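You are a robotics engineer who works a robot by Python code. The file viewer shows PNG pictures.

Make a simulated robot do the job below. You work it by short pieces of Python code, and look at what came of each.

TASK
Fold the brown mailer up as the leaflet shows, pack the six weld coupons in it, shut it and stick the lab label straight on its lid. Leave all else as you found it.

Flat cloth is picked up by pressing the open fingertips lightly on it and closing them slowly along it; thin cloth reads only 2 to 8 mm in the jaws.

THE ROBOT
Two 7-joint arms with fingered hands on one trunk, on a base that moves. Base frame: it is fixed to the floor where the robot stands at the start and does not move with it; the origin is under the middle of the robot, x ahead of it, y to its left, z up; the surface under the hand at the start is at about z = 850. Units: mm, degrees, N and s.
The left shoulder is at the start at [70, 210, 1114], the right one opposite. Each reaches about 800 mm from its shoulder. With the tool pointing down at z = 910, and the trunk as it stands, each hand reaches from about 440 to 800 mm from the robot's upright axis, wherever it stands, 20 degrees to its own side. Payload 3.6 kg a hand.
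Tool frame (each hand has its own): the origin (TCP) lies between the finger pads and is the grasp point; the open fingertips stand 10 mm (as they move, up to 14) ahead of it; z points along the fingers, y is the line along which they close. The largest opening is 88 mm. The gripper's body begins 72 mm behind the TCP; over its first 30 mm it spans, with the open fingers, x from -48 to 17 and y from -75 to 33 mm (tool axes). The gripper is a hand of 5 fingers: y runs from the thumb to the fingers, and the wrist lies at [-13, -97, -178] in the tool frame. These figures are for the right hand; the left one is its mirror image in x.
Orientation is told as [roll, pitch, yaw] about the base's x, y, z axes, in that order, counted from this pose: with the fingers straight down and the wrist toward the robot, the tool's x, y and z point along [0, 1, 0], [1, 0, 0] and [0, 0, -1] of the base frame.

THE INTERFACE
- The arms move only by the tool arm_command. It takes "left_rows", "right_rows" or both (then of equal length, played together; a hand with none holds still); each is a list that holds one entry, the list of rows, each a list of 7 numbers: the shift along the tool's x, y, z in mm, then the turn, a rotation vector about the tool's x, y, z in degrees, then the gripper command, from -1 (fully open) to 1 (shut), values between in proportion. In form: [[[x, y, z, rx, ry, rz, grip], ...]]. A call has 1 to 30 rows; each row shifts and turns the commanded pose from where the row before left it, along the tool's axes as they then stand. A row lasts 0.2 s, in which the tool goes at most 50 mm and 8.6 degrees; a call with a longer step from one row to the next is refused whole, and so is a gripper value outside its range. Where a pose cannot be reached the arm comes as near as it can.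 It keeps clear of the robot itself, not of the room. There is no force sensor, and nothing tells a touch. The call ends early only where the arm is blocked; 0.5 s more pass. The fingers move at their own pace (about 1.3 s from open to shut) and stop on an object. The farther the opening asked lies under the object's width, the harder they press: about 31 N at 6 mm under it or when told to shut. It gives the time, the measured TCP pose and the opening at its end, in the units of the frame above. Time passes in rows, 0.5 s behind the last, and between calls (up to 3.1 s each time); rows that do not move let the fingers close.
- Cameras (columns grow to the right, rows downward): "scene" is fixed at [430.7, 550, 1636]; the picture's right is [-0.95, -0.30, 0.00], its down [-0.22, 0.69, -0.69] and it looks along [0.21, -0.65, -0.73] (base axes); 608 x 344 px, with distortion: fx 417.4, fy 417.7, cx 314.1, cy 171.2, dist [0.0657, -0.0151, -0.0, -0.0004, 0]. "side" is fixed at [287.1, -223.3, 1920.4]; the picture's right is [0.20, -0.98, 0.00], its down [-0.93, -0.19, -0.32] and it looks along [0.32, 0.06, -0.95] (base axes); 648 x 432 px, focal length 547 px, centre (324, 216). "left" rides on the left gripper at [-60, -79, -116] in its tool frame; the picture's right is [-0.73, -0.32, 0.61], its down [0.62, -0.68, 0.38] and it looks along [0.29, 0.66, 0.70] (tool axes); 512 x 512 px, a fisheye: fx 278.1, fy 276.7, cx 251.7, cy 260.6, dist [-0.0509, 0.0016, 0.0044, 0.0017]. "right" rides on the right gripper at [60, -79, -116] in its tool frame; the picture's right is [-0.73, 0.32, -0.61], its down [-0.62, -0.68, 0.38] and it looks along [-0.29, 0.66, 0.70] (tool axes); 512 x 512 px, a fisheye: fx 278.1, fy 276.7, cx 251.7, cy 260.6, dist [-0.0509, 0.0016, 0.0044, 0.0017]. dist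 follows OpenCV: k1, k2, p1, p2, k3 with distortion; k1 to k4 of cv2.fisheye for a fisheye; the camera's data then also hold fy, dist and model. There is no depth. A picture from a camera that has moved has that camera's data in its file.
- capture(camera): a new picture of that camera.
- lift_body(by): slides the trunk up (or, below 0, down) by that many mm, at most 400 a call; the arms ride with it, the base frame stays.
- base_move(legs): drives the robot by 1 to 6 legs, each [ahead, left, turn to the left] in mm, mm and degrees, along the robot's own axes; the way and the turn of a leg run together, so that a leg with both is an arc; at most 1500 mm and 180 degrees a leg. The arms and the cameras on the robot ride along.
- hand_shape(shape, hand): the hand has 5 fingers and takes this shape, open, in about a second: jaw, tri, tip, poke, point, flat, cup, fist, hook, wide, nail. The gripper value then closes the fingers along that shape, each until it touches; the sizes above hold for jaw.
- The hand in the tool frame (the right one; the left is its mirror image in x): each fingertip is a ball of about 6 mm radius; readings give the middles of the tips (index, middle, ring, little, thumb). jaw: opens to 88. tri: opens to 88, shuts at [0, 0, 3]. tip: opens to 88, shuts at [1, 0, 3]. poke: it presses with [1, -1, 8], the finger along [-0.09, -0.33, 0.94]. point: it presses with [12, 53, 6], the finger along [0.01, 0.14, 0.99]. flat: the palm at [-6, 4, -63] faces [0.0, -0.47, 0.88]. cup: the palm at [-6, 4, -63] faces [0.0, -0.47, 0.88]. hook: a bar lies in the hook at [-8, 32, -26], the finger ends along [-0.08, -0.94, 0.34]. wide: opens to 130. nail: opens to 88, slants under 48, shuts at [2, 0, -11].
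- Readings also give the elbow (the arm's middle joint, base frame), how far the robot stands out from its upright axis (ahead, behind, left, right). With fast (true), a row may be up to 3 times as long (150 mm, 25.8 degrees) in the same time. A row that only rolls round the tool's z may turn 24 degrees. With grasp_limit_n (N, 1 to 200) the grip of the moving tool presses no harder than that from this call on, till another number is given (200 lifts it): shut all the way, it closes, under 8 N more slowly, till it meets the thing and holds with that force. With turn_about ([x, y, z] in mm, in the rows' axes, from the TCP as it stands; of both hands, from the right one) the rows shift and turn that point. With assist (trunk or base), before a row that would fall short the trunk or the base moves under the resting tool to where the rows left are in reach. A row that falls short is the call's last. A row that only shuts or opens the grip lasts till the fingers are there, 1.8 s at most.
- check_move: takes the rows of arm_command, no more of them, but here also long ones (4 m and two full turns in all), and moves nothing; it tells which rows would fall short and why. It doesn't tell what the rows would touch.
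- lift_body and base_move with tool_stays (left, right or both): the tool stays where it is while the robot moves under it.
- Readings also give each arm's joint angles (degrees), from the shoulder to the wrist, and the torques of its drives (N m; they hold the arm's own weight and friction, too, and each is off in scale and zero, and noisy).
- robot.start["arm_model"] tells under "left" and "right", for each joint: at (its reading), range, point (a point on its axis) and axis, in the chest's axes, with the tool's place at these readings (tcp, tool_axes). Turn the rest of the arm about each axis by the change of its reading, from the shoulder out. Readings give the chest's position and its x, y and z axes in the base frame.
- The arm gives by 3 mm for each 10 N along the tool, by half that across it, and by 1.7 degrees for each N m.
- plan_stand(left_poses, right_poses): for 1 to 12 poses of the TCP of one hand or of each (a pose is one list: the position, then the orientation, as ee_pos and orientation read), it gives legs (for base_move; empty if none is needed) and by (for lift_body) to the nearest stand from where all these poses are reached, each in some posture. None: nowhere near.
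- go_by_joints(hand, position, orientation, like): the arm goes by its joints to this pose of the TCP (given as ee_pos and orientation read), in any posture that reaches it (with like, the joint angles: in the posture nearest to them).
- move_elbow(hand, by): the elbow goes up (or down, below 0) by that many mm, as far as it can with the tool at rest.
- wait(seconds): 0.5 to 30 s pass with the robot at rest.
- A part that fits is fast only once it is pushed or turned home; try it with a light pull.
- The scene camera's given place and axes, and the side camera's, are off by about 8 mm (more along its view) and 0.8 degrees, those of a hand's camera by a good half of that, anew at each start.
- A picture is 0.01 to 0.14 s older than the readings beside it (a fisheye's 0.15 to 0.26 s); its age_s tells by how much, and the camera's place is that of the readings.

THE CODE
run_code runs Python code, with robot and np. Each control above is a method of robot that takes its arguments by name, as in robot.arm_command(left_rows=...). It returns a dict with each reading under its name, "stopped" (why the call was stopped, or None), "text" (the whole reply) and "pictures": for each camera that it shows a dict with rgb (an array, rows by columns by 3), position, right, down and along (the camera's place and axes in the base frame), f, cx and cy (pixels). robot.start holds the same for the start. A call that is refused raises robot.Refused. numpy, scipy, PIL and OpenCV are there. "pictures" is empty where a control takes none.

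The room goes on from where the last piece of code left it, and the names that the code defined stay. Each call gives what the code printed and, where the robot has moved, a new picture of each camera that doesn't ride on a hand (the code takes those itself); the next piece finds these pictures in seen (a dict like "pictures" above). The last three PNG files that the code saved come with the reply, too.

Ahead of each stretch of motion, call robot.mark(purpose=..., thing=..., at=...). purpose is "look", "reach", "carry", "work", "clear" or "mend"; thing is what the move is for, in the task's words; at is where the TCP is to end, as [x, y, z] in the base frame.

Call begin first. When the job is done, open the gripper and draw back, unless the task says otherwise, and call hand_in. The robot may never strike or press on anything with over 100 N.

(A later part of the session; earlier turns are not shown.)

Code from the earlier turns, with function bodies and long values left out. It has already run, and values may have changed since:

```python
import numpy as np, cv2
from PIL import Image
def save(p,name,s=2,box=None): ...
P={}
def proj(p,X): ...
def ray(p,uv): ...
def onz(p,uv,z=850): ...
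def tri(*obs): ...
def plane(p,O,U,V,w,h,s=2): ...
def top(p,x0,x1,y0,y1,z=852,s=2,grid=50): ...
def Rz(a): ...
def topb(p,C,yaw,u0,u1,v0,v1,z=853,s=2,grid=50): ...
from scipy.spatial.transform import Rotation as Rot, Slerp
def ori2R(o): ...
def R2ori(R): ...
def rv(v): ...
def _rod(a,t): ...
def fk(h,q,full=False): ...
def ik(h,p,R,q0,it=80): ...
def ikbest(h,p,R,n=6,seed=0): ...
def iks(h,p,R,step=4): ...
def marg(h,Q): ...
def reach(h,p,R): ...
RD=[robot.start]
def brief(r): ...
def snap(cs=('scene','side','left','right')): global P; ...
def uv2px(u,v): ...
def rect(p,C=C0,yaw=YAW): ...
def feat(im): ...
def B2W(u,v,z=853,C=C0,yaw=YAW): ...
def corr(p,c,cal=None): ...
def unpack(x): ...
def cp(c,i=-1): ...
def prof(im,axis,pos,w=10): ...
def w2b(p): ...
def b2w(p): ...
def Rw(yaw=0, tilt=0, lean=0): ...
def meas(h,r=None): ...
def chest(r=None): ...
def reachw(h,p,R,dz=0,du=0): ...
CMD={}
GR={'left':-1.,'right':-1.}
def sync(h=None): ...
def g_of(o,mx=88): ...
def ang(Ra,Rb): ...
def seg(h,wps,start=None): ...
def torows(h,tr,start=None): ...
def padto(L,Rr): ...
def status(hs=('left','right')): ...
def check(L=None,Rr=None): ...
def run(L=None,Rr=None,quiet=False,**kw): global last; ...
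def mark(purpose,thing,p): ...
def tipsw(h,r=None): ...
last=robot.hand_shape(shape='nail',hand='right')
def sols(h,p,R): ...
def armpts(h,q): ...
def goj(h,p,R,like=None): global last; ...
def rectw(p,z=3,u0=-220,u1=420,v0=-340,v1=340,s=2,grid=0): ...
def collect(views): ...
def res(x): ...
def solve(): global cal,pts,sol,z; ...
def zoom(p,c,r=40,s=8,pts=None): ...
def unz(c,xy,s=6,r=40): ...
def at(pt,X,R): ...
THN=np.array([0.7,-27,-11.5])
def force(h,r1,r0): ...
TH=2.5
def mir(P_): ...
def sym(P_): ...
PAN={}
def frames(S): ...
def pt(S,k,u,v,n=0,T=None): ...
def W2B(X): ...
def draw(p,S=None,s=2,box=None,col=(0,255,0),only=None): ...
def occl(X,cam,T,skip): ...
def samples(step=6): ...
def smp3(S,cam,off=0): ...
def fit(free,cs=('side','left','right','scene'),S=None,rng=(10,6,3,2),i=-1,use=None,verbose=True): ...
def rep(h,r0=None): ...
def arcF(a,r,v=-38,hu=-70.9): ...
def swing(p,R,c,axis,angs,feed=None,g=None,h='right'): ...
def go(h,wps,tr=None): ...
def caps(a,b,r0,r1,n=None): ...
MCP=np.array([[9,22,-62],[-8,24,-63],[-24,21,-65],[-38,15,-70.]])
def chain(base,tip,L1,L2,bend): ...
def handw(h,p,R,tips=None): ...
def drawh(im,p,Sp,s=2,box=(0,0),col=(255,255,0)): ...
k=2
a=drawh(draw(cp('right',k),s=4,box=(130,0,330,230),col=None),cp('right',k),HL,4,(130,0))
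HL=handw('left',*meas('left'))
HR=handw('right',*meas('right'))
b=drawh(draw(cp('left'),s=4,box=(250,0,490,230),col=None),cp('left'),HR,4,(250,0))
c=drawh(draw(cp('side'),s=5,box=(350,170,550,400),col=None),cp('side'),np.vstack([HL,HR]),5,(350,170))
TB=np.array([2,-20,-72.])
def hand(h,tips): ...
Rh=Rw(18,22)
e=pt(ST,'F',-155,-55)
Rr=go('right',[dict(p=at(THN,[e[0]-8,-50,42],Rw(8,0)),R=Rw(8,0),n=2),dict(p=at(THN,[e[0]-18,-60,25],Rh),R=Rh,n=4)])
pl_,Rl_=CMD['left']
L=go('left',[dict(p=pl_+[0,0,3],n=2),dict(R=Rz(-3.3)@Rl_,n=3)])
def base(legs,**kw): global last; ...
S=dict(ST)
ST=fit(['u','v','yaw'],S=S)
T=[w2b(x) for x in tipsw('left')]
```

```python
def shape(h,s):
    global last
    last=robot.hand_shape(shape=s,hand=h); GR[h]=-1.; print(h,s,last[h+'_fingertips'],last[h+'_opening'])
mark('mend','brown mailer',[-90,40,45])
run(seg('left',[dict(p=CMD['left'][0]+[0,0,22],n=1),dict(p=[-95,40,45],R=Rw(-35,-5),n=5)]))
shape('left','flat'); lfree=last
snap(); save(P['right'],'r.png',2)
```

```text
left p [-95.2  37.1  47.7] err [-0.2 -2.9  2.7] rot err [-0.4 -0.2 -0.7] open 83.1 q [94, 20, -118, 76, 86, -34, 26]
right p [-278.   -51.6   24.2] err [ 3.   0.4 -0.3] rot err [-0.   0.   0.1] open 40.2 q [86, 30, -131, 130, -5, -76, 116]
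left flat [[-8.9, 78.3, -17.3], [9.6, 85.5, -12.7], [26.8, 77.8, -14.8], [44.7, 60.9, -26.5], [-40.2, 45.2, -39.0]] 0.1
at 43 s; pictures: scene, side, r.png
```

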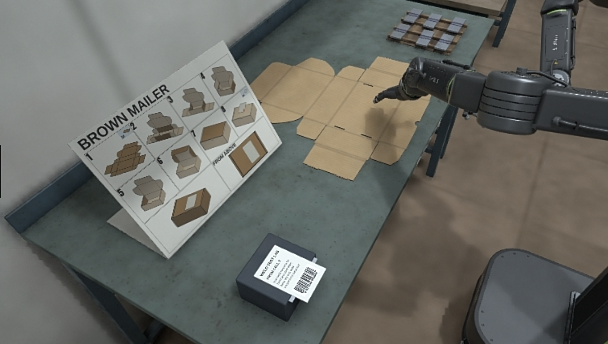

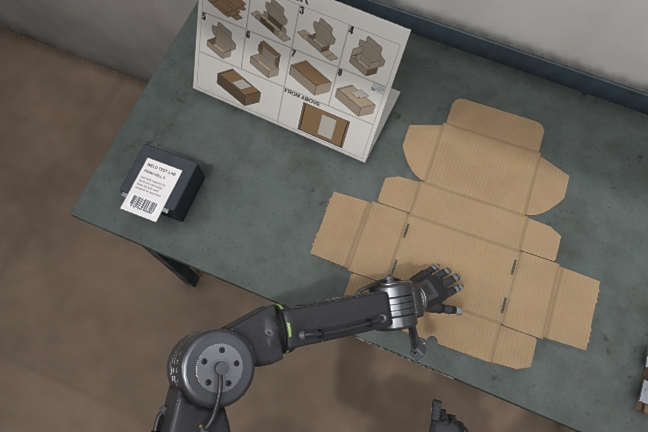

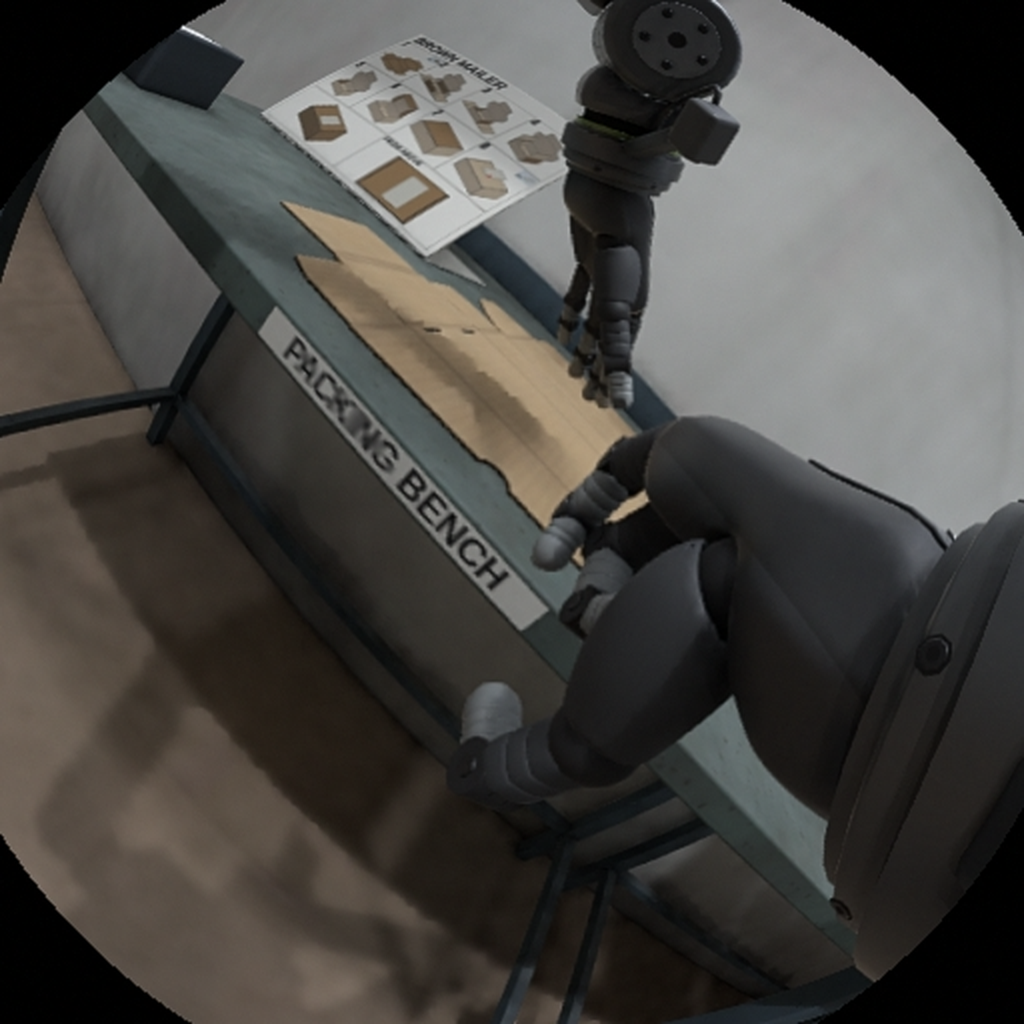

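```python
sync()
FT=np.array([9.6,85.5,-12.7])
Rf=Rw(-35,10,3.5); print((np.array(last['left_fingertips'])@Rf.T-FT@Rf.T).round(1))
X=np.array([22,-2,2.5+6-3.5])
mark('mend','brown mailer',at(FT,X+[-40,0,0],Rf))
L=go('left',[dict(p=at(FT,X+[0,0,15],Rf),R=Rf,n=4),dict(p=at(FT,X,Rf),n=3)])
check(L); run(L); rep('left',lfree); print(last['left_fingertips'])
R2=Rz(-1)@Rf
run(go('left',[dict(p=at(FT,X+[-40,0,0],R2),R=R2,n=3)])); rep('left',lfree)
snap()
for du in (0,-20,-40):
    S=dict(ST); S['u']+=du; S=fit(['u','v','yaw'],S=S,rng=(15,10,6,3,2))
```

```text
[[-17.1 -10.9   2.2]
 [  0.    0.    0. ]
 [  3.1  18.6   1.8]
 [ -2.5  43.5  11.4]
 [-65.2 -17.   15.9]]
every row is in reach
left fingertips at the last pose, as now bent (base frame): [[577.0, -436.0, 858.0], [596.0, -430.0, 857.0], [603.0, -411.0, 858.0], [602.0, -386.0, 868.0], [529.0, -433.0, 872.0]]
left p [-50.1  39.2 -21.6] err [0.  1.4 1.3] rot err [ 0.2 -0.   0.5] open 0.1 q [80, 18, -116, 64, 52, -18, 47]
right p [-278.   -51.6   24.1] err [0. 0. 0.] rot err [0. 0. 0.] open 40.2 q [86, 30, -131, 129, -6, -76, 116]
left tips [[5.4, -11.2, 8.3], [-37.2, -13.8, 24.3]] F [-2.   0.9  1.3]
[[-8.9, 78.3, -17.3], [8.6, 89.9, -16.3], [27.9, 81.6, -19.8], [45.5, 62.3, -29.1], [-33.8, 48.0, -40.5]]
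left p [-89.9  40.8 -20.9] err [-0.5  1.8  2. ] rot err [ 0.2 -0.   0.2] open 0.1 q [76, 26, -109, 77, 38, -25, 53]
right p [-278.2  -51.5   24.1] err [-0.1  0.1  0. ] rot err [0. 0. 0.] open 40.2 q [86, 30, -131, 129, -6, -76, 116]
left tips [[-35.6, -10.8, 9.0], [-78.2, -12.5, 25.0]] F [-4.7  2.1  3.8]
{'u': 10.4, 'v': -1.4, 'yaw': 2.9} n [439, 264, 144, 399] med 0.37
{'u': 10.4, 'v': -1.4, 'yaw': 2.9} n [440, 264, 145, 399] med 0.37
{'u': 10.4, 'v': -1.4, 'yaw': 2.9} n [440, 264, 145, 400] med 0.37
at 46 s; pictures: scene, side
```

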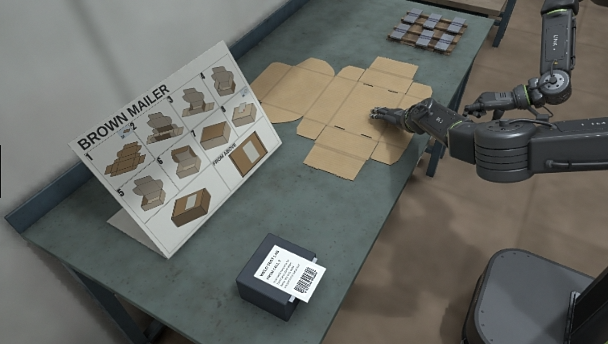

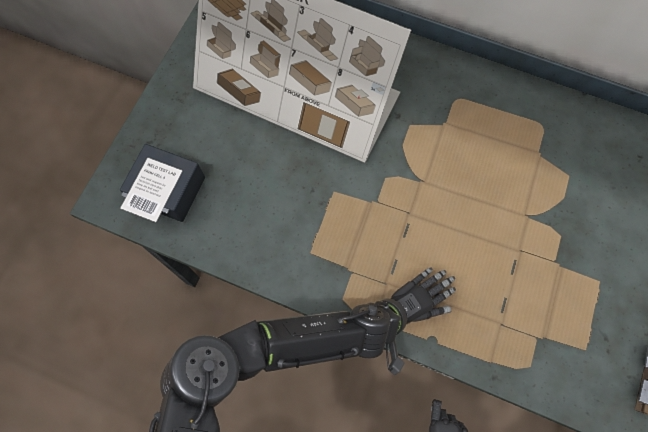

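```python
ST=S; r0=last
mark('mend','brown mailer',CMD['left'][0]+[-25,0,-8])
run(go('left',[dict(p=CMD['left'][0]+[0,0,-8],n=2)]),quiet=True); status(['left']); rep('left',r0); print(last['left_fingertips']); r1=last
run(go('left',[dict(p=CMD['left'][0]+[-25,0,0],n=3)]),quiet=True); status(['left']); rep('left',r0); rep('left',r1); print(last['left_fingertips'])
snap()
for du in (0,-20):
    S=dict(ST); S['u']+=du; S=fit(['u','v','yaw'],S=S,rng=(15,10,6,3,2))
save(P['right'],'r.png',2)
```

```text
left p [-89.   39.2 -28.3] err [0.5 0.1 2.6] rot err [-0.3 -0.5  0.1] open 0.1 q [75, 25, -108, 76, 36, -24, 54]
left tips [[-34.0, -14.1, 6.7], [-77.7, -13.8, 18.2]] F [ 0.7 -0.2 -4.2]
[[-9.6, 80.9, -21.1], [8.6, 90.6, -18.5], [27.9, 81.6, -19.8], [45.5, 62.3, -29.1], [-33.8, 48.0, -40.5]]
left p [-113.7   39.9  -28. ] err [0.7 0.9 2.9] rot err [-0.1 -0.5  0.4] open 80.6 q [73, 29, -105, 84, 30, -29, 57]
left tips [[-58.5, -13.2, 6.8], [-102.2, -13.1, 18.3]] F [-2.4  0.4 -3.7]
left tips [[-58.5, -13.2, 6.8], [-102.2, -13.1, 18.3]] F [-2.9  0.4  0.1]
[[-9.6, 80.9, -21.1], [9.7, 90.3, -16.4], [28.3, 81.3, -21.2], [45.5, 63.9, -29.2], [-33.8, 48.0, -40.5]]
{'u': 6.7, 'v': -1.6, 'yaw': 3.0} n [444, 228, 129, 408] med 0.39
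{'u': 6.7, 'v': -1.6, 'yaw': 3.0} n [444, 234, 131, 409] med 0.39
at 48 s; pictures: scene, side, r.png
```

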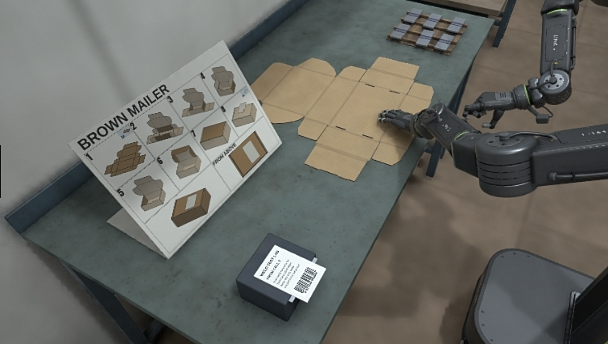

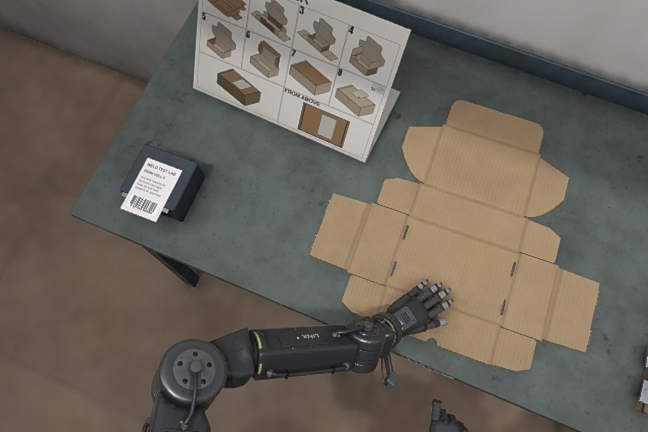

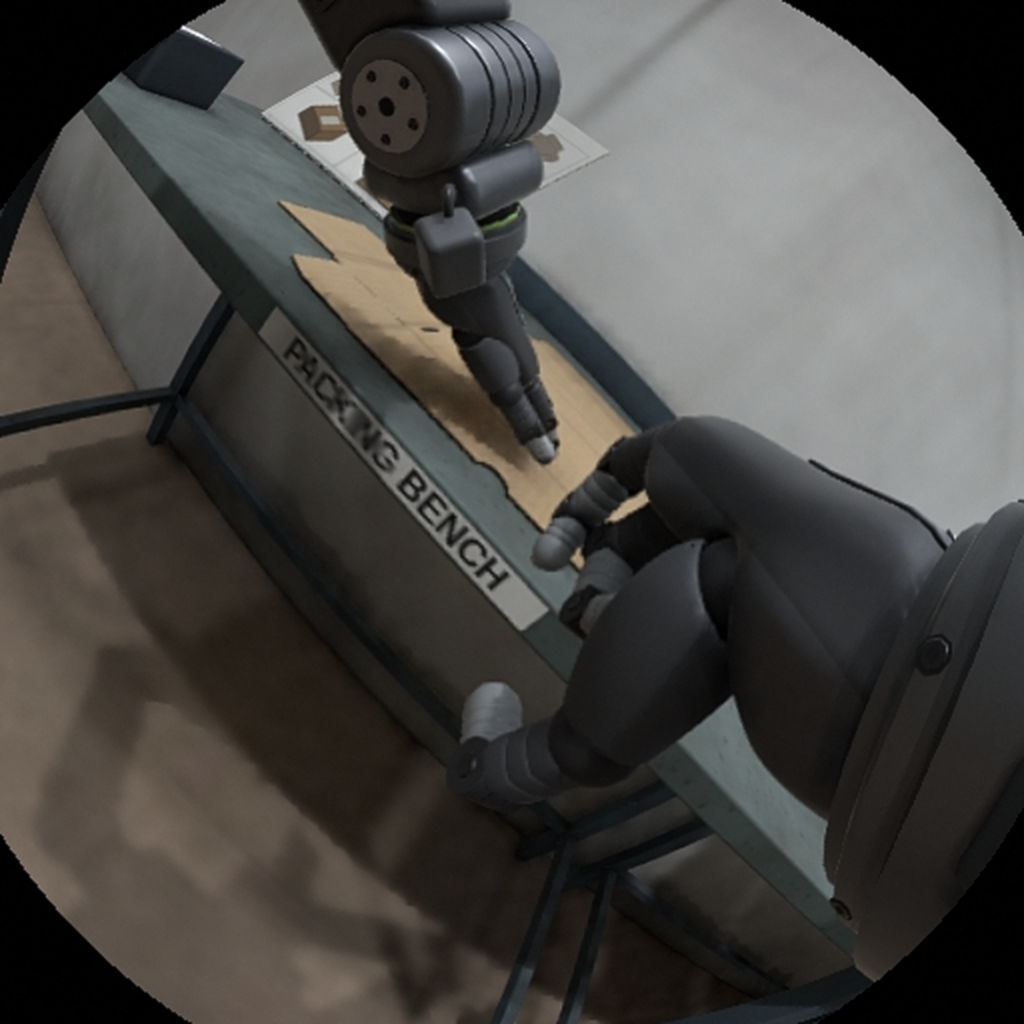

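```python
ST=S
IXN=np.array([1.7,25.8,-10.7])
def mh(h,a): return np.array(a,float)*([-1,1,1] if h=='left' else 1)
cu=b2w(chest()[0])[0]; print('chest u',cu)
def rq(h,p,R,du,dz=0):
    m,q=reachw(h,p,R,dz,du); return m
for du in (50,70,100):
  for dz in (0,-60):
    R=Rw(15,-5); print('du',du,'dz',dz,'pull',rq('right',at(IXN,[92,-235,7],R),R,du,dz),
      'front hook',[(y,rq('right',at(THN,[-142-160,-60,-9],Rw(y,22)),Rw(y,22),du,dz)) for y in (20,35,50)],
      'side hook',[(y,rq('right',at(THN,[-142-75,-265,-9],Rw(y,22)),Rw(y,22),du,dz)) for y in (0,20,45,90)])
```

```text
chest u -709.2773117744471
du 50 dz 0 pull -99 front hook [(20, 14), (35, 15), (50, 17)] side hook [(0, 22), (20, 27), (45, 37), (90, 29)]
du 50 dz -60 pull 23 front hook [(20, 5), (35, 5), (50, 8)] side hook [(0, 14), (20, 19), (45, 29), (90, 28)]
du 70 dz 0 pull 30 front hook [(20, 12), (35, 12), (50, 14)] side hook [(0, 19), (20, 24), (45, 33), (90, 30)]
du 70 dz -60 pull 38 front hook [(20, 2), (35, 3), (50, 5)] side hook [(0, 11), (20, 15), (45, 25), (90, 29)]
du 100 dz 0 pull 43 front hook [(20, 8), (35, 8), (50, 10)] side hook [(0, 15), (20, 19), (45, 28), (90, 33)]
du 100 dz -60 pull 39 front hook [(20, -99), (35, -99), (50, 1)] side hook [(0, 6), (20, 10), (45, 20), (90, 31)]
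at 48 s; pictures: none, as the robot has not moved
```

```python
IXO=np.array([0,47.9,2.1])
def sgn(h): return 1 if h=='left' else -1
def Rh_(h,yaw,tilt=0,lean=0): return Rw(-sgn(h)*yaw,tilt,-sgn(h)*lean)   # given as for the right hand, mirrored for the left
mark('mend','brown mailer',[20,235,8])
RP={h:Rh_(h,15,-4) for h in CMD}
E={h:pt(ST,'floor',72.5,235*sgn(h)) for h in CMD}; print(E)
L=go('left',[dict(p=CMD['left'][0]+[0,10,35],n=1),dict(p=[-110,170,55],R=RP['left'],n=4)])
Rr=go('right',[dict(p=[-110,-170,55],R=RP['right'],g=-1,n=5)])
check(L,Rr); run(L,Rr); shape('left','nail'); base([[70,0,0]]); sync(); free0=last
tr={h:go(h,[dict(p=at(IXO,[E[h][0]+15,E[h][1],30],RP[h]),R=RP[h],n=4),dict(p=at(IXO,[E[h][0]+15,E[h][1],5.3],RP[h]),n=3)]) for h in CMD}
check(tr['left'],tr['right'])
```

```text
{'left': array([ 66.88223616, 236.88389182,   1.25      ]), 'right': array([  91.31409567, -232.48066185,    1.25      ])}
every row is in reach
left fingertips at the last pose, as now bent (base frame): [[569.0, -280.0, 922.0], [586.0, -266.0, 917.0], [587.0, -246.0, 922.0], [578.0, -222.0, 931.0], [530.0, -288.0, 943.0]]
right fingertips at the last pose, as now bent (base frame): [[459.0, -567.0, 914.0], [433.0, -576.0, 945.0], [431.0, -590.0, 952.0], [431.0, -600.0, 957.0], [406.0, -571.0, 919.0]]
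left p [-111.1  171.2   56.8] err [-1.1  1.2  1.8] rot err [ 0.1  0.1 -0.1] open 0.0 q [88, 42, -109, 90, 63, -44, 48]
right p [-108.8 -169.7   55.6] err [1.2 0.3 0.6] rot err [ 0.  -0.   0.2] open 81.6 q [96, 37, -122, 89, 66, -37, 54]
left nail [[-0.6, 49.7, 1.6], [8.0, -3.3, -38.1], [20.5, -5.4, -44.2], [30.7, -6.9, -47.8], [-7.0, -44.7, 2.4]] 83.5
None chest [-638.9   -6.7  363.1] turn -0.11
left p [-41.7 171.5  57.7] err [-1.1  3.4  2.7] rot err [ 0.1 -0.  -0.1] open 82.7 q [88, 42, -109, 90, 63, -44, 48]
right p [ -40.1 -169.8   55.1] err [1.2 2.1 0.1] rot err [-0.1 -0.1  0.3] open 81.6 q [96, 37, -122, 89, 66, -37, 54]
every row is in reach
left fingertips at the last pose, as now bent (base frame): [[702.0, -209.0, 855.0], [661.0, -180.0, 900.0], [665.0, -168.0, 907.0], [669.0, -158.0, 913.0], [613.0, -165.0, 863.0]]
right fingertips at the last pose, as now bent (base frame): [[634.0, -674.0, 856.0], [586.0, -685.0, 901.0], [584.0, -699.0, 908.0], [584.0, -709.0, 913.0], [536.0, -681.0, 864.0]]
at 53 s; pictures: scene, side
```

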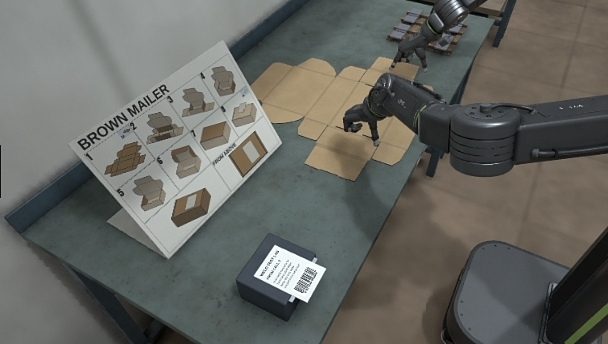

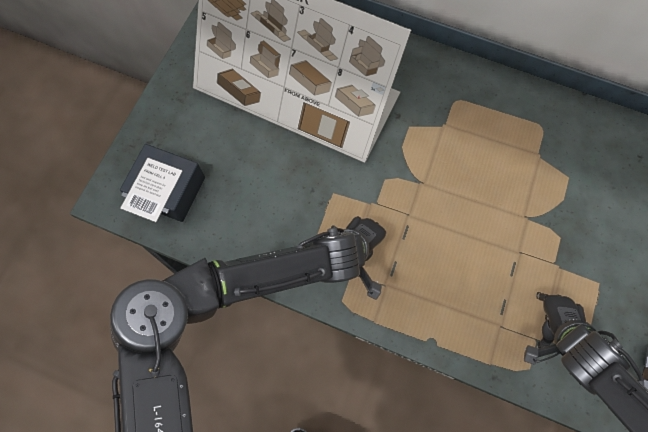

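```python
mark('carry','brown mailer',at(IXO,[-64.5,-235,5.3],RP['right']))
for h in CMD: tr[h]=go(h,[dict(p=at(IXO,[E[h][0]+2,E[h][1],5.3],RP[h]),n=2),dict(p=at(IXO,[-64.5,235*sgn(h),5.3],RP[h]),n=11)],tr[h])
run(tr['left'],tr['right']); rep('left'); rep('right')
snap(); S=dict(ST); S.update(u=-142,v=0,yaw=0); ST=fit(['u','v','yaw'],S=S,rng=(20,15,10,6,3,2)); ST=fit(['u','v','yaw','F'])
Image.fromarray(np.hstack([draw(cp('left'),s=1.8),draw(cp('right'),s=1.8)])).save('a.png')
```

```text
left p [-110.3  248.    10. ] err [ 0.2  0.7 -0.7] rot err [ 0.1  0.1 -0.2] open 76.7 q [82, 59, -110, 102, 53, -40, 48]
right p [-110.8 -248.8   12.1] err [-0.3 -1.4  1.4] rot err [-0.1 -0.1  0.2] open 75.6 q [93, 55, -124, 103, 52, -35, 57]
left tips [[-63.8, 235.5, 5.1], [-158.1, 261.2, 13.3]] F None
right tips [[-70.1, -237.1, 4.8], [-160.1, -262.7, 14.9]] F None
{'u': -143.4, 'v': 0.1, 'yaw': -0.5} n [362, 187, 196, 358] med 0.37
{'u': -143.4, 'v': 0.1, 'yaw': -0.5, 'F': 2.4} n [358, 187, 196, 358] med 0.38
at 59 s; pictures: scene, side, a.png
```

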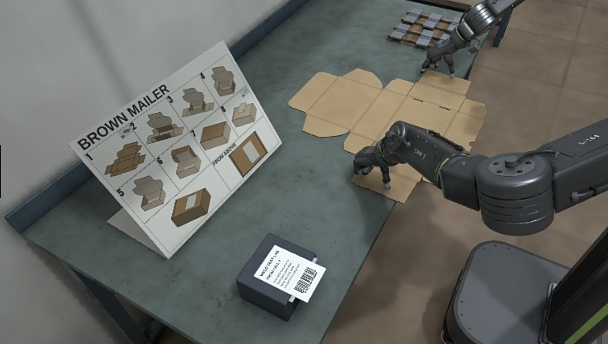

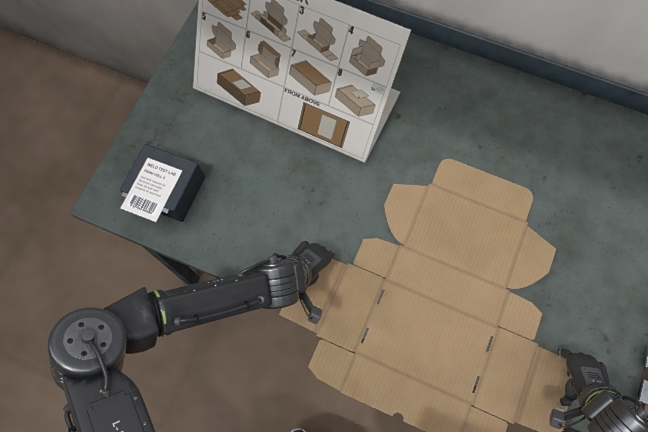

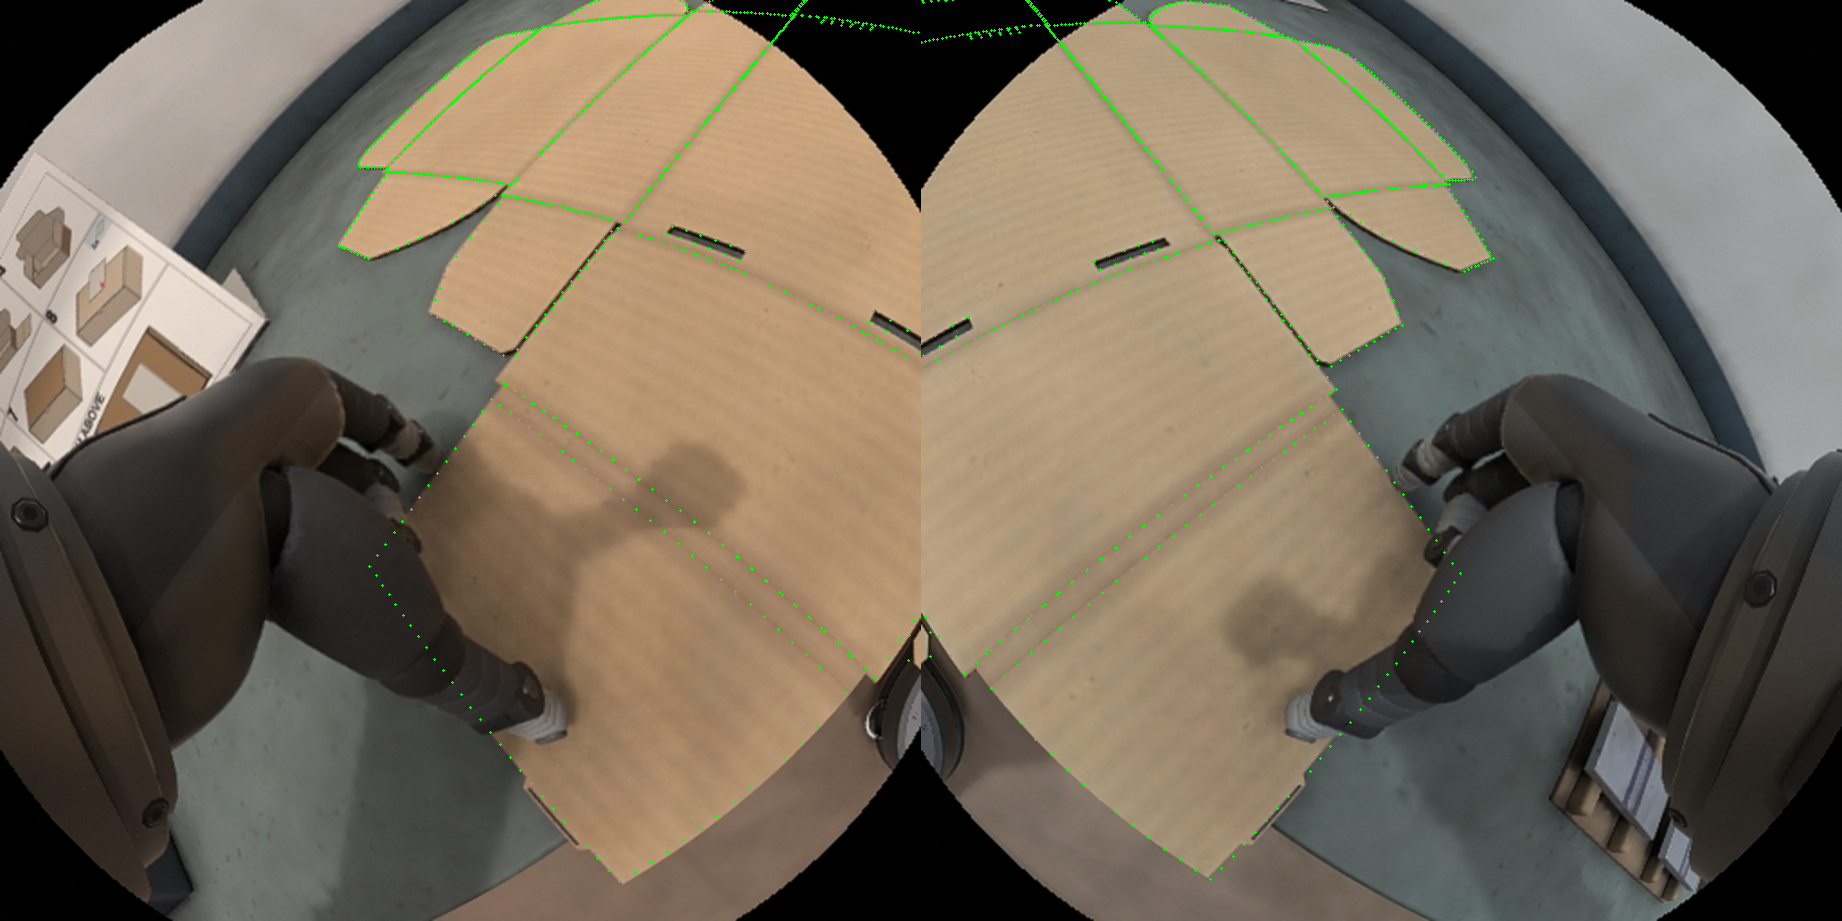

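```python
ST['F']=0
def pdist(Xl,poly):
    Pp=np.array(poly,float); A=Pp; B=np.roll(Pp,-1,0); q=Xl[:,None,:2]; AB=B-A
    t=np.clip(((q-A)*AB).sum(-1)/(AB*AB).sum(-1),0,1); d=np.linalg.norm(q-(A+t[...,None]*AB),axis=-1).min(1)
    x,y=Xl[:,0:1],Xl[:,1:2]; cr=((A[:,1]>y)!=(B[:,1]>y))&(x<(B[:,0]-A[:,0])*(y-A[:,1])/np.where(AB[:,1]==0,1e-9,AB[:,1])+A[:,0])
    d[cr.sum(1)%2==1]=0; return np.hypot(d,np.maximum(np.abs(Xl[:,2])-TH/2,0))
TIPS={'nail40':[[1.7,25.8,-10.7],[-6.8,-3.5,-39.7],[-20.7,-6.2,-46.4],[-30.9,-7.5,-50.2],[0.7,-27.0,-11.5]],
'nail88':[[0,47.9,2.1],[-7.7,-2.1,-38.5],[-21.3,-6.2,-45.7],[-31.2,-7.9,-47.4],[0,-50,2]],
'jaw88':[[5,49,2],[-9,50,3],[-23,50,0],[-36,48,-16],[0,-50,1]],'jaw0':[[5,6,3],[-9,6,3],[-23,6,0],[-36,8,-10],[0,-7,3]],
'flat':[[9.6,80.9,-21.1],[-8.6,90,-17],[-27.9,81.6,-19.8],[-45.5,62.3,-29.1],[33.8,48,-40.5]]}
def tp(h,k):
    if isinstance(k,(int,float)): a=k/88; t=np.array(TIPS['jaw88'])*a+np.array(TIPS['jaw0'])*(1-a)
    elif isinstance(k,str): t=np.array(TIPS[k],float)
    else: return np.array(k)
    return t*([-1,1,1] if h=='left' else 1)
def clear(h,p,R,k,S,lim=12,other=None):
    H=handw(h,p,R,tp(h,k)); T=frames(S); out={}
    for nm,(par,hp,d,poly) in PAN.items():
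        Rp,t=T[nm]; dd=pdist((H[:,:3]-t)@Rp,poly)-H[:,3]; j=dd.argmin()
        if dd[j]<lim: out[nm]=(int(round(dd[j])),tuple(int(a) for a in (H[j,:3]-p)@R))
    dt=np.hypot(np.maximum(-191-H[:,0],0),np.maximum(H[:,2],0))-H[:,3]
    if dt.min()<lim: out['table']=int(round(dt.min()))
    if other is not None:
        dd=(np.linalg.norm(H[:,None,:3]-other[None,:,:3],axis=-1)-H[:,None,3]-other[None,:,3]).min()
        if dd<lim+25: out['other']=int(dd)
    return out
def bx(u,v,z=0,S=None):
    S=S or ST; return np.array([S['u'],S['v'],0])+Rz(S['yaw'])@[u,v,z]
RLh=Rw(-72,0); pL=at(IXO,bx(38,5,2.5+6-4),RLh)
L=go('left',[dict(p=CMD['left'][0]+[6,0,30],n=1),dict(p=pL+[0,5,35],R=RLh,n=6),dict(p=pL,n=4)])
def fpose(th,r=68,v=-58,yaw=30):
    a=np.radians(th); X=bx(-76.8-r*np.cos(a)-8.7*np.sin(a),v,1.25+r*np.sin(a)-8.7*np.cos(a)); R=Rz(yaw)@Rw(0,np.interp(th,[0,90,130],[24,-3,-10])); return at(THN,X,R),R
p0,R0_=fpose(0)
Rr=go('right',[dict(p=CMD['right'][0]+[6,0,30],n=1),dict(p=p0+[-24,-10,45],R=R0_,g=g_of(40),n=7),dict(p=p0+[-24,-6,-3],n=2),dict(p=p0+[0,0,-2],n=2)])
sw=[(*fpose(a),g_of(40)) for a in (4,12,22,34,47,60,73,86,98,108,115)]
check(L,Rr+sw)
HL=handw('left',pL,RLh,tp('left','nail88'))
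for a in (0,22,47,86,115,130):
    S=dict(ST); S['F']=a; print(a,clear('right',*fpose(a),'nail40',S,other=HL),clear('left',pL,RLh,'nail88',S))
```

```text
every row is in reach
left fingertips at the last pose, as now bent (base frame): [[472.0, -402.0, 854.0], [474.0, -348.0, 895.0], [487.0, -344.0, 902.0], [497.0, -342.0, 908.0], [461.0, -303.0, 855.0]]
right fingertips at the last pose, as now bent (base frame): [[438.0, -419.0, 895.0], [396.0, -441.0, 942.0], [398.0, -455.0, 950.0], [401.0, -465.0, 955.0], [344.0, -451.0, 909.0]]
0 {'F': (-3, (0, -40, -26))} {'floor': (-5, (0, -49, 2)), 'table': -3}
22 {'F': (0, (0, -40, -26))} {'floor': (-5, (0, -49, 2)), 'table': -3}
47 {'F': (0, (0, -27, -11))} {'floor': (-5, (0, -49, 2)), 'table': -3}
86 {'F': (0, (0, -26, -11))} {'floor': (-5, (0, -49, 2)), 'table': -3}
115 {'F': (0, (0, -27, -11)), 'other': 24} {'floor': (-5, (0, -49, 2)), 'table': -3}
130 {'F': (0, (0, -27, -11)), 'other': 13} {'floor': (-5, (0, -49, 2)), 'table': -3}
at 61 s; pictures: scene, side
```

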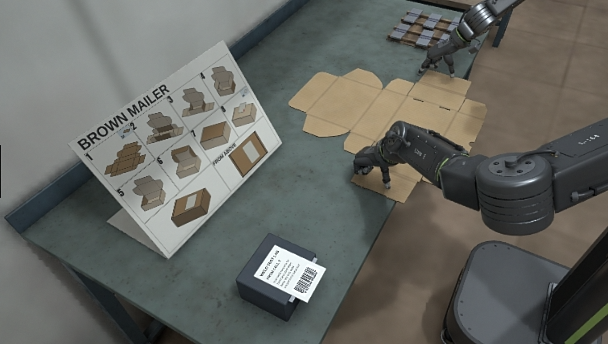

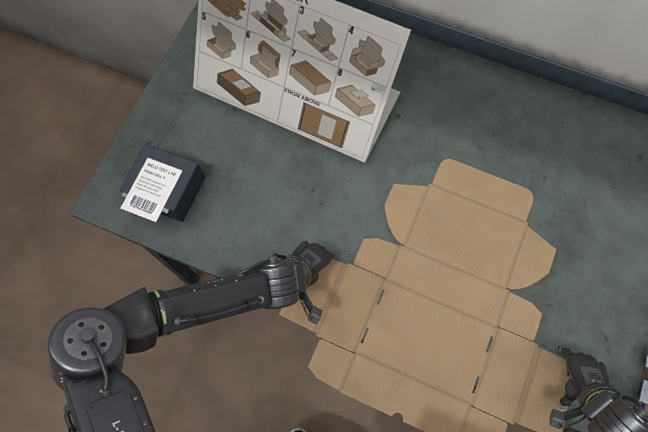

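```python
def rF(a): return np.interp(a,[0,15,50],[72,71,66])
p0,R0_=fpose(0,72)
Rr=go('right',[dict(p=CMD['right'][0]+[6,0,30],n=1,g=g_of(70)),dict(p=p0+[-20,-10,45],R=R0_,g=g_of(40),n=7),dict(p=p0+[-20,-6,-3],n=3),dict(p=p0+[0,0,-2],n=2)])
mark('reach','front wall of the mailer',p0)
run(L,Rr); rep('left'); rep('right'); print(last['right_fingertips']); rf=last
mark('work','front wall of the mailer',fpose(35,rF(35))[0])
run(None,[(*fpose(a,rF(a)),g_of(40)) for a in (4,12,23,35)]); rep('right',rf)
snap(); S=dict(ST); S['F']=33; ST=fit(['u','v','yaw','F','eFL','eFR'],S=S,rng=(15,10,6,3,2))
def show(cs=('left','right'),s=1.8,col=(0,255,0),name='a.png',S=None): Image.fromarray(np.hstack([draw(cp(c),S,s=s,col=col) for c in cs])).save(name)
show()
```

```text
Traceback (most recent call last):
  File "code38", line 6, in <module>
    run(L,Rr); rep('left'); rep('right'); print(last['right_fingertips']); rf=last
    ~~~^^^^^^
  File "code12", line 46, in run
    last=robot.arm_command(**a,**kw)
Refused: row 2 steps farther than a row can; nothing moved
at 61 s; pictures: scene, side
```

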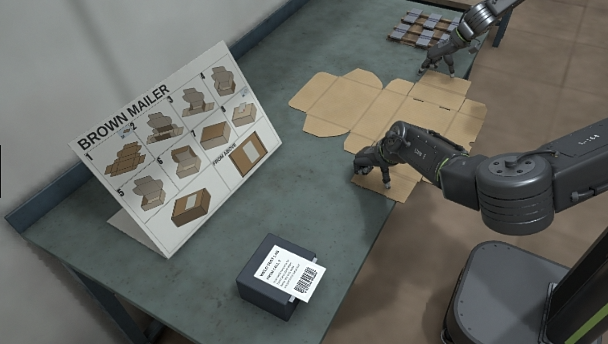

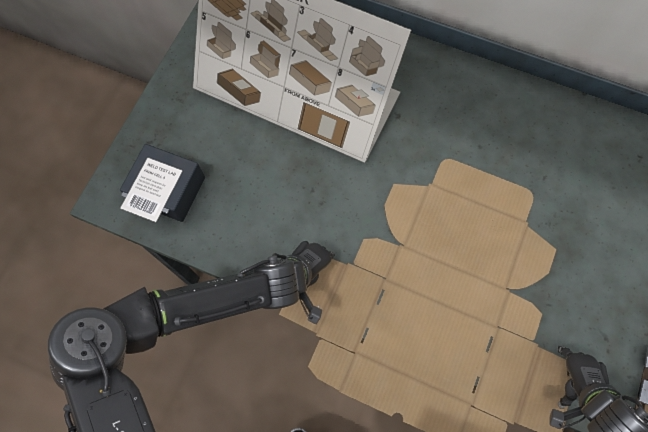

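```python
def seg(h,wps,start=None):
    p,R,g=start if start else (CMD[h][0],CMD[h][1],GR[h]); out=[]
    for w in wps:
        p1=np.asarray(w.get('p',p),float); R1=w.get('R',R); g1=w.get('g',g); d=np.linalg.norm(p1-p); a=ang(R,R1)
        n=w.get('n') or max(1,int(np.ceil(max(d/w.get('v',40),a/w.get('w',8))-1e-6)))
        n=max(n,int(np.ceil(max(d/49,a/8.4))))
        dr=Rot.from_matrix(R.T@R1).as_rotvec()
        for i in range(1,n+1):
            t=i/n; out.append((p+(p1-p)*t,R@Rot.from_rotvec(dr*t).as_matrix(),g+(g1-g)*t))
        p,R,g=p1,R1,g1
    return out
def poses(h,ps,tr=None): return go(h,[dict(p=x[0],R=x[1],n=1,**({'g':x[2]} if len(x)>2 else {})) for x in ps],tr)
L=go('left',[dict(p=CMD['left'][0]+[6,0,30],n=1),dict(p=pL+[0,5,35],R=RLh,n=6),dict(p=pL,n=4)])
Rr=go('right',[dict(p=CMD['right'][0]+[6,0,30],n=1,g=g_of(70)),dict(p=p0+[-20,-10,45],R=R0_,g=g_of(40),n=7),dict(p=p0+[-20,-6,-3],n=3),dict(p=p0+[0,0,-2],n=2)])
mark('reach','front wall of the mailer',p0)
run(L,Rr); rep('left'); rep('right'); print(last['right_fingertips']); rf=last
mark('work','front wall of the mailer',fpose(35,rF(35))[0])
run(None,poses('right',[fpose(a,rF(a)) for a in (4,12,23,35)])); rep('right',rf)
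snap(); S=dict(ST); S['F']=33; ST=fit(['u','v','yaw','F','eFL','eFR'],S=S,rng=(15,10,6,3,2))
def show(cs=('left','right'),s=1.8,col=(0,255,0),name='a.png',S=None): Image.fromarray(np.hstack([draw(cp(c),S,s=s,col=col) for c in cs])).save(name)
show()
```

```text
left p [-120.9   50.7    9.5] err [-0.7  0.4  2.9] rot err [-0.2  0.3  0.1] open 76.1 q [80, 35, -105, 90, 97, -34, -25]
right p [-267.   -43.4   -6.3] err [-0.1 -1.   2.7] rot err [0.1 0.  0.1] open 41.1 q [61, 43, -117, 132, -24, -66, 96]
left tips [[-104.4, 3.3, 8.8], [-136.3, 99.3, 8.7]] F None
right tips [[-250.7, -33.3, 14.6], [-292.7, -57.7, -6.5]] F None
[[0.6, 26.0, -11.3], [-7.0, -2.9, -39.7], [-20.3, -4.8, -46.1], [-30.9, -6.4, -52.3], [0.5, -26.9, -11.8]]
left p [-119.4   48.8   11.9] err [ 0.8 -1.5  5.3] rot err [-0.2  0.2  0.1] open 81.6 q [80, 35, -105, 90, 97, -34, -25]
right p [-259.   -45.4   28.6] err [-2.9 -2.7  0.3] rot err [ 0.5 -0.2  0. ] open 41.1 q [71, 42, -112, 136, 2, -66, 88]
right tips [[-239.7, -33.7, 45.8], [-286.1, -58.7, 32.3]] F [6.6 3.6 0.2]
{'u': -143.6, 'v': -0.0, 'yaw': -0.7, 'F': 28.2, 'eFL': 3.4, 'eFR': 5.1} n [311, 128, 124, 269] med 0.57
at 66 s; pictures: scene, side, a.png
```

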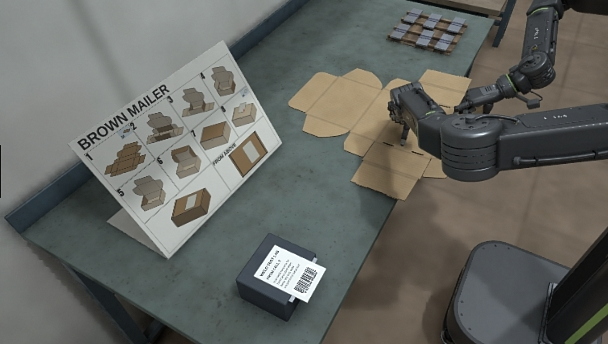

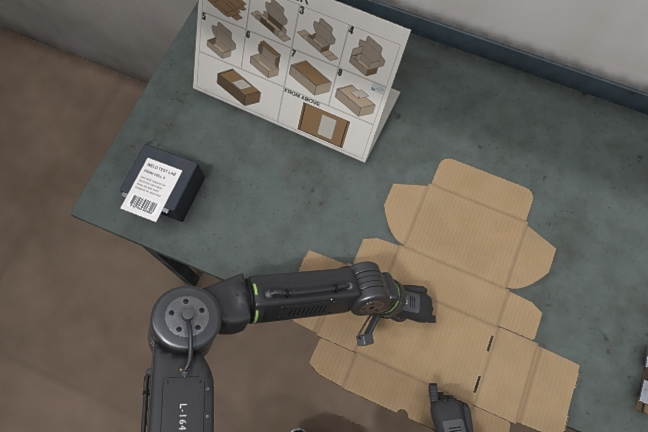

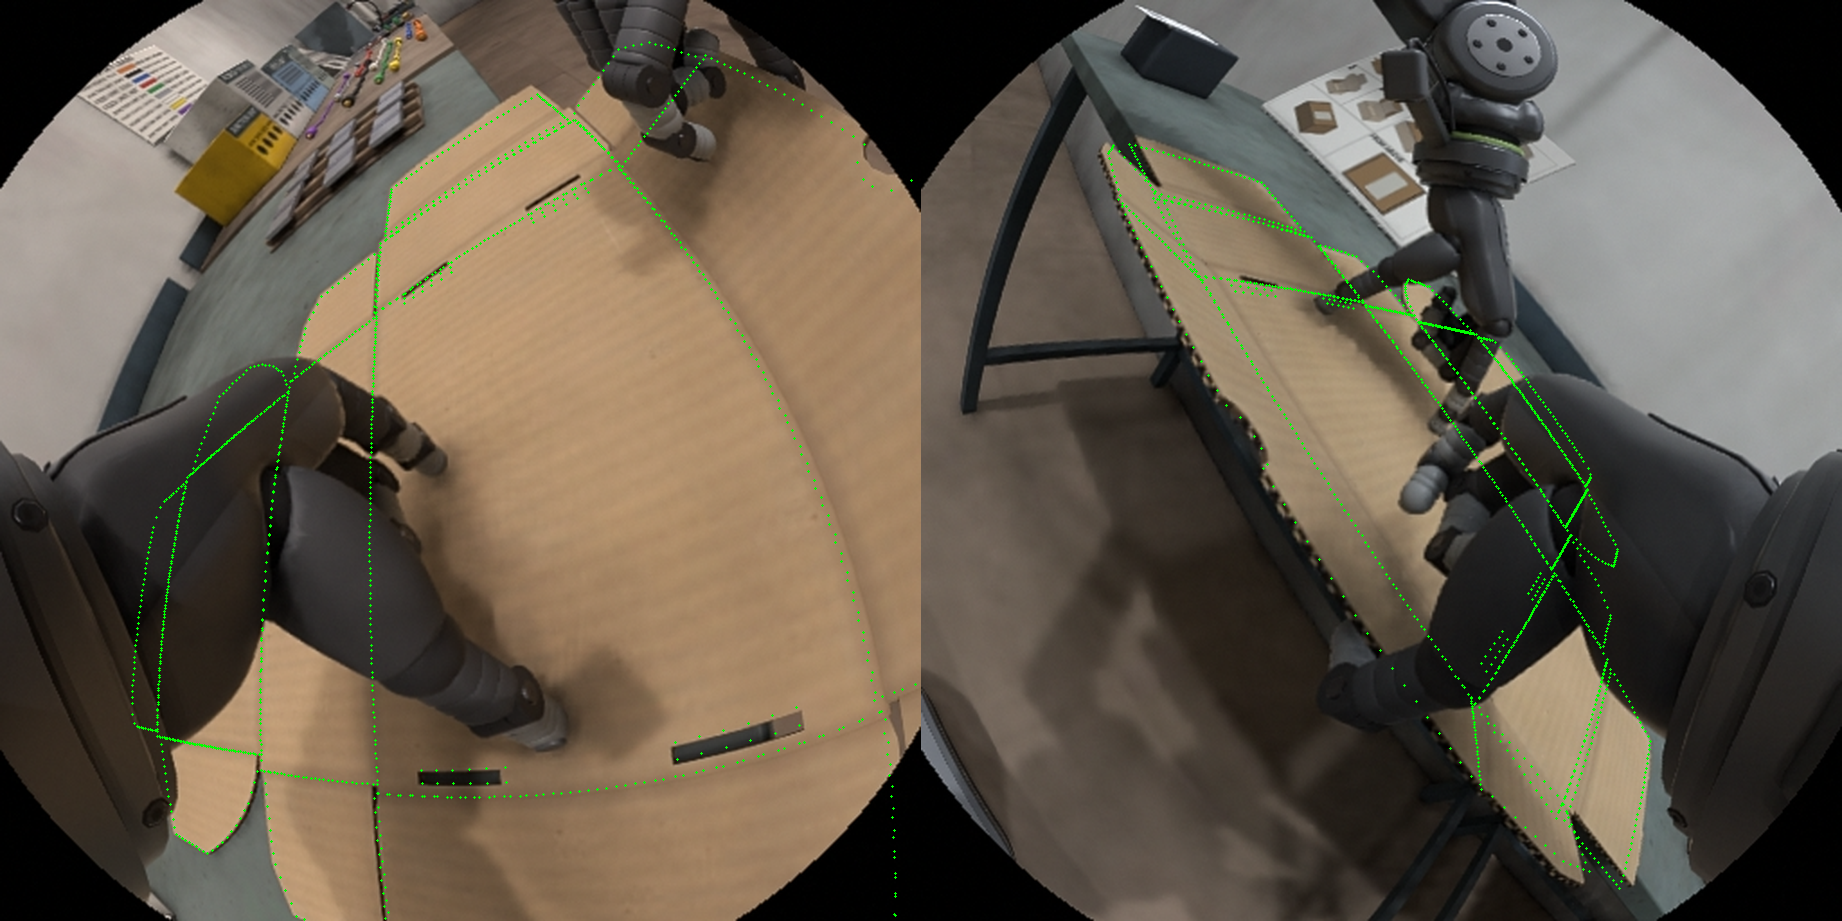

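```python
S=dict(ST); S.update(eFL=0,eFR=0,F=26,pitch=2,z=3,B=2)
S=fit(['u','v','yaw','z','pitch','roll','F','B','lid','sL','sR'],S=S); show(S=S)
def wrench(h,r1,r0):
    return np.round(np.array(r1[h+'_joint torques'])-np.array(r0[h+'_joint torques']),2)
print(wrench('right',last,rf),wrench('left',last,rf),force('left',last,rf))
```

```text
{'u': -144.1, 'v': 0.4, 'yaw': -0.8, 'z': 5.4, 'pitch': 3.0, 'roll': -0.2, 'F': 20.4, 'B': 2.8, 'lid': -0.3, 'sL': -0.2, 'sR': -0.4} n [346, 210, 218, 333] med 0.36
[ 3.38 -1.64  2.85 -1.74 -0.85 -0.1   0.04] [-4.19  1.52 -2.57 -0.29 -0.08 -0.95 -0.14] [-1.8  2.  -5.6]
at 66 s; pictures: a.png
```

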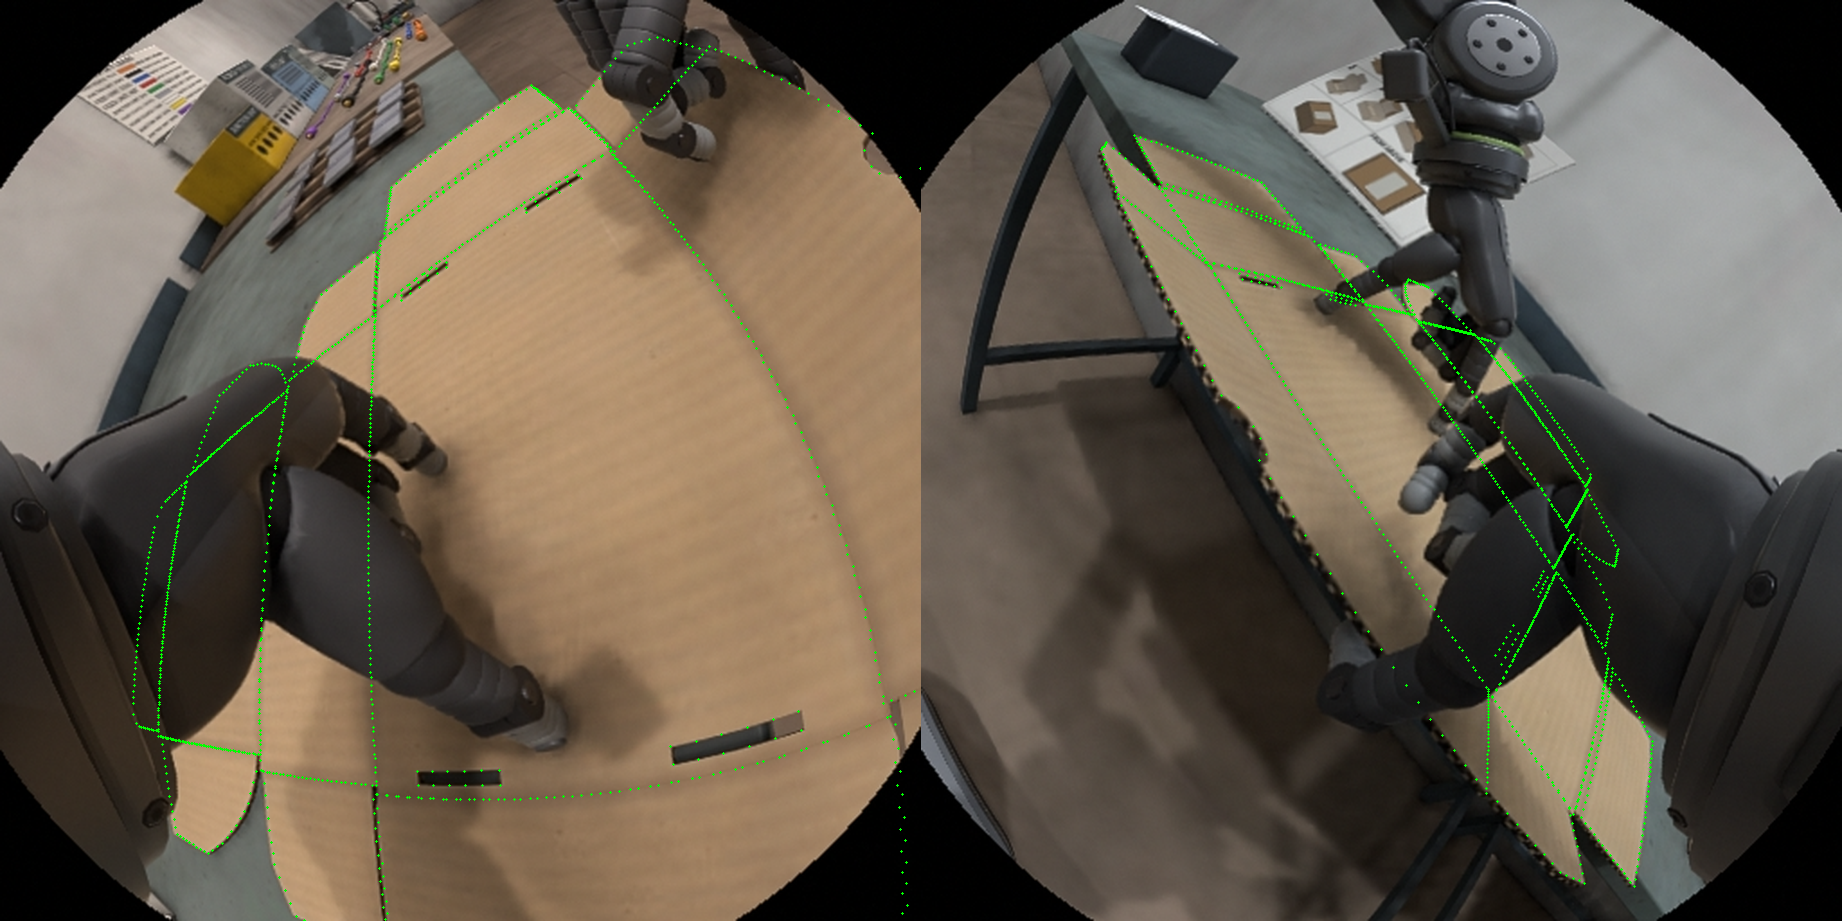

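```python
ST.update(eFL=0,eFR=0,u=-143.8)
mark('work','front wall of the mailer',fpose(117,64)[0])
run(go('left',[dict(p=CMD['left'][0]+[0,0,-2],n=2)]),poses('right',[fpose(a,r) for a,r in ((46,66),(58,65),(70,64),(82,64),(94,64),(104,64),(112,64),(117,64))])); rep('right',rf); rep('left',rf)
snap(); S=dict(ST); S['F']=113; ST=fit(['u','v','yaw','F','eFL','eFR'],S=S,rng=(15,10,6,3,2)); show()
```

```text
left p [-118.7   47.3   10.2] err [ 1.5 -3.   5.6] rot err [-0.5 -0.1  0.4] open 72.2 q [80, 35, -105, 90, 97, -34, -25]
right p [-181.1  -46.1   48.8] err [-3.3 -0.7  1.6] rot err [ 0.2  0.1 -0.1] open 41.8 q [89, 34, -110, 115, 53, -57, 65]
right tips [[-157.8, -32.0, 56.5], [-204.8, -54.1, 64.0]] F [4.4 0.5 2.9]
left tips [[-104.3, 3.8, 8.4], [-134.0, 92.5, 8.5]] F [-2.5  2.6 -6.1]
{'u': -141.8, 'v': -0.8, 'yaw': 0.1, 'F': 108.6, 'eFL': -0.3, 'eFR': -0.9} n [300, 155, 238, 319] med 0.38
at 68 s; pictures: scene, side, a.png
```

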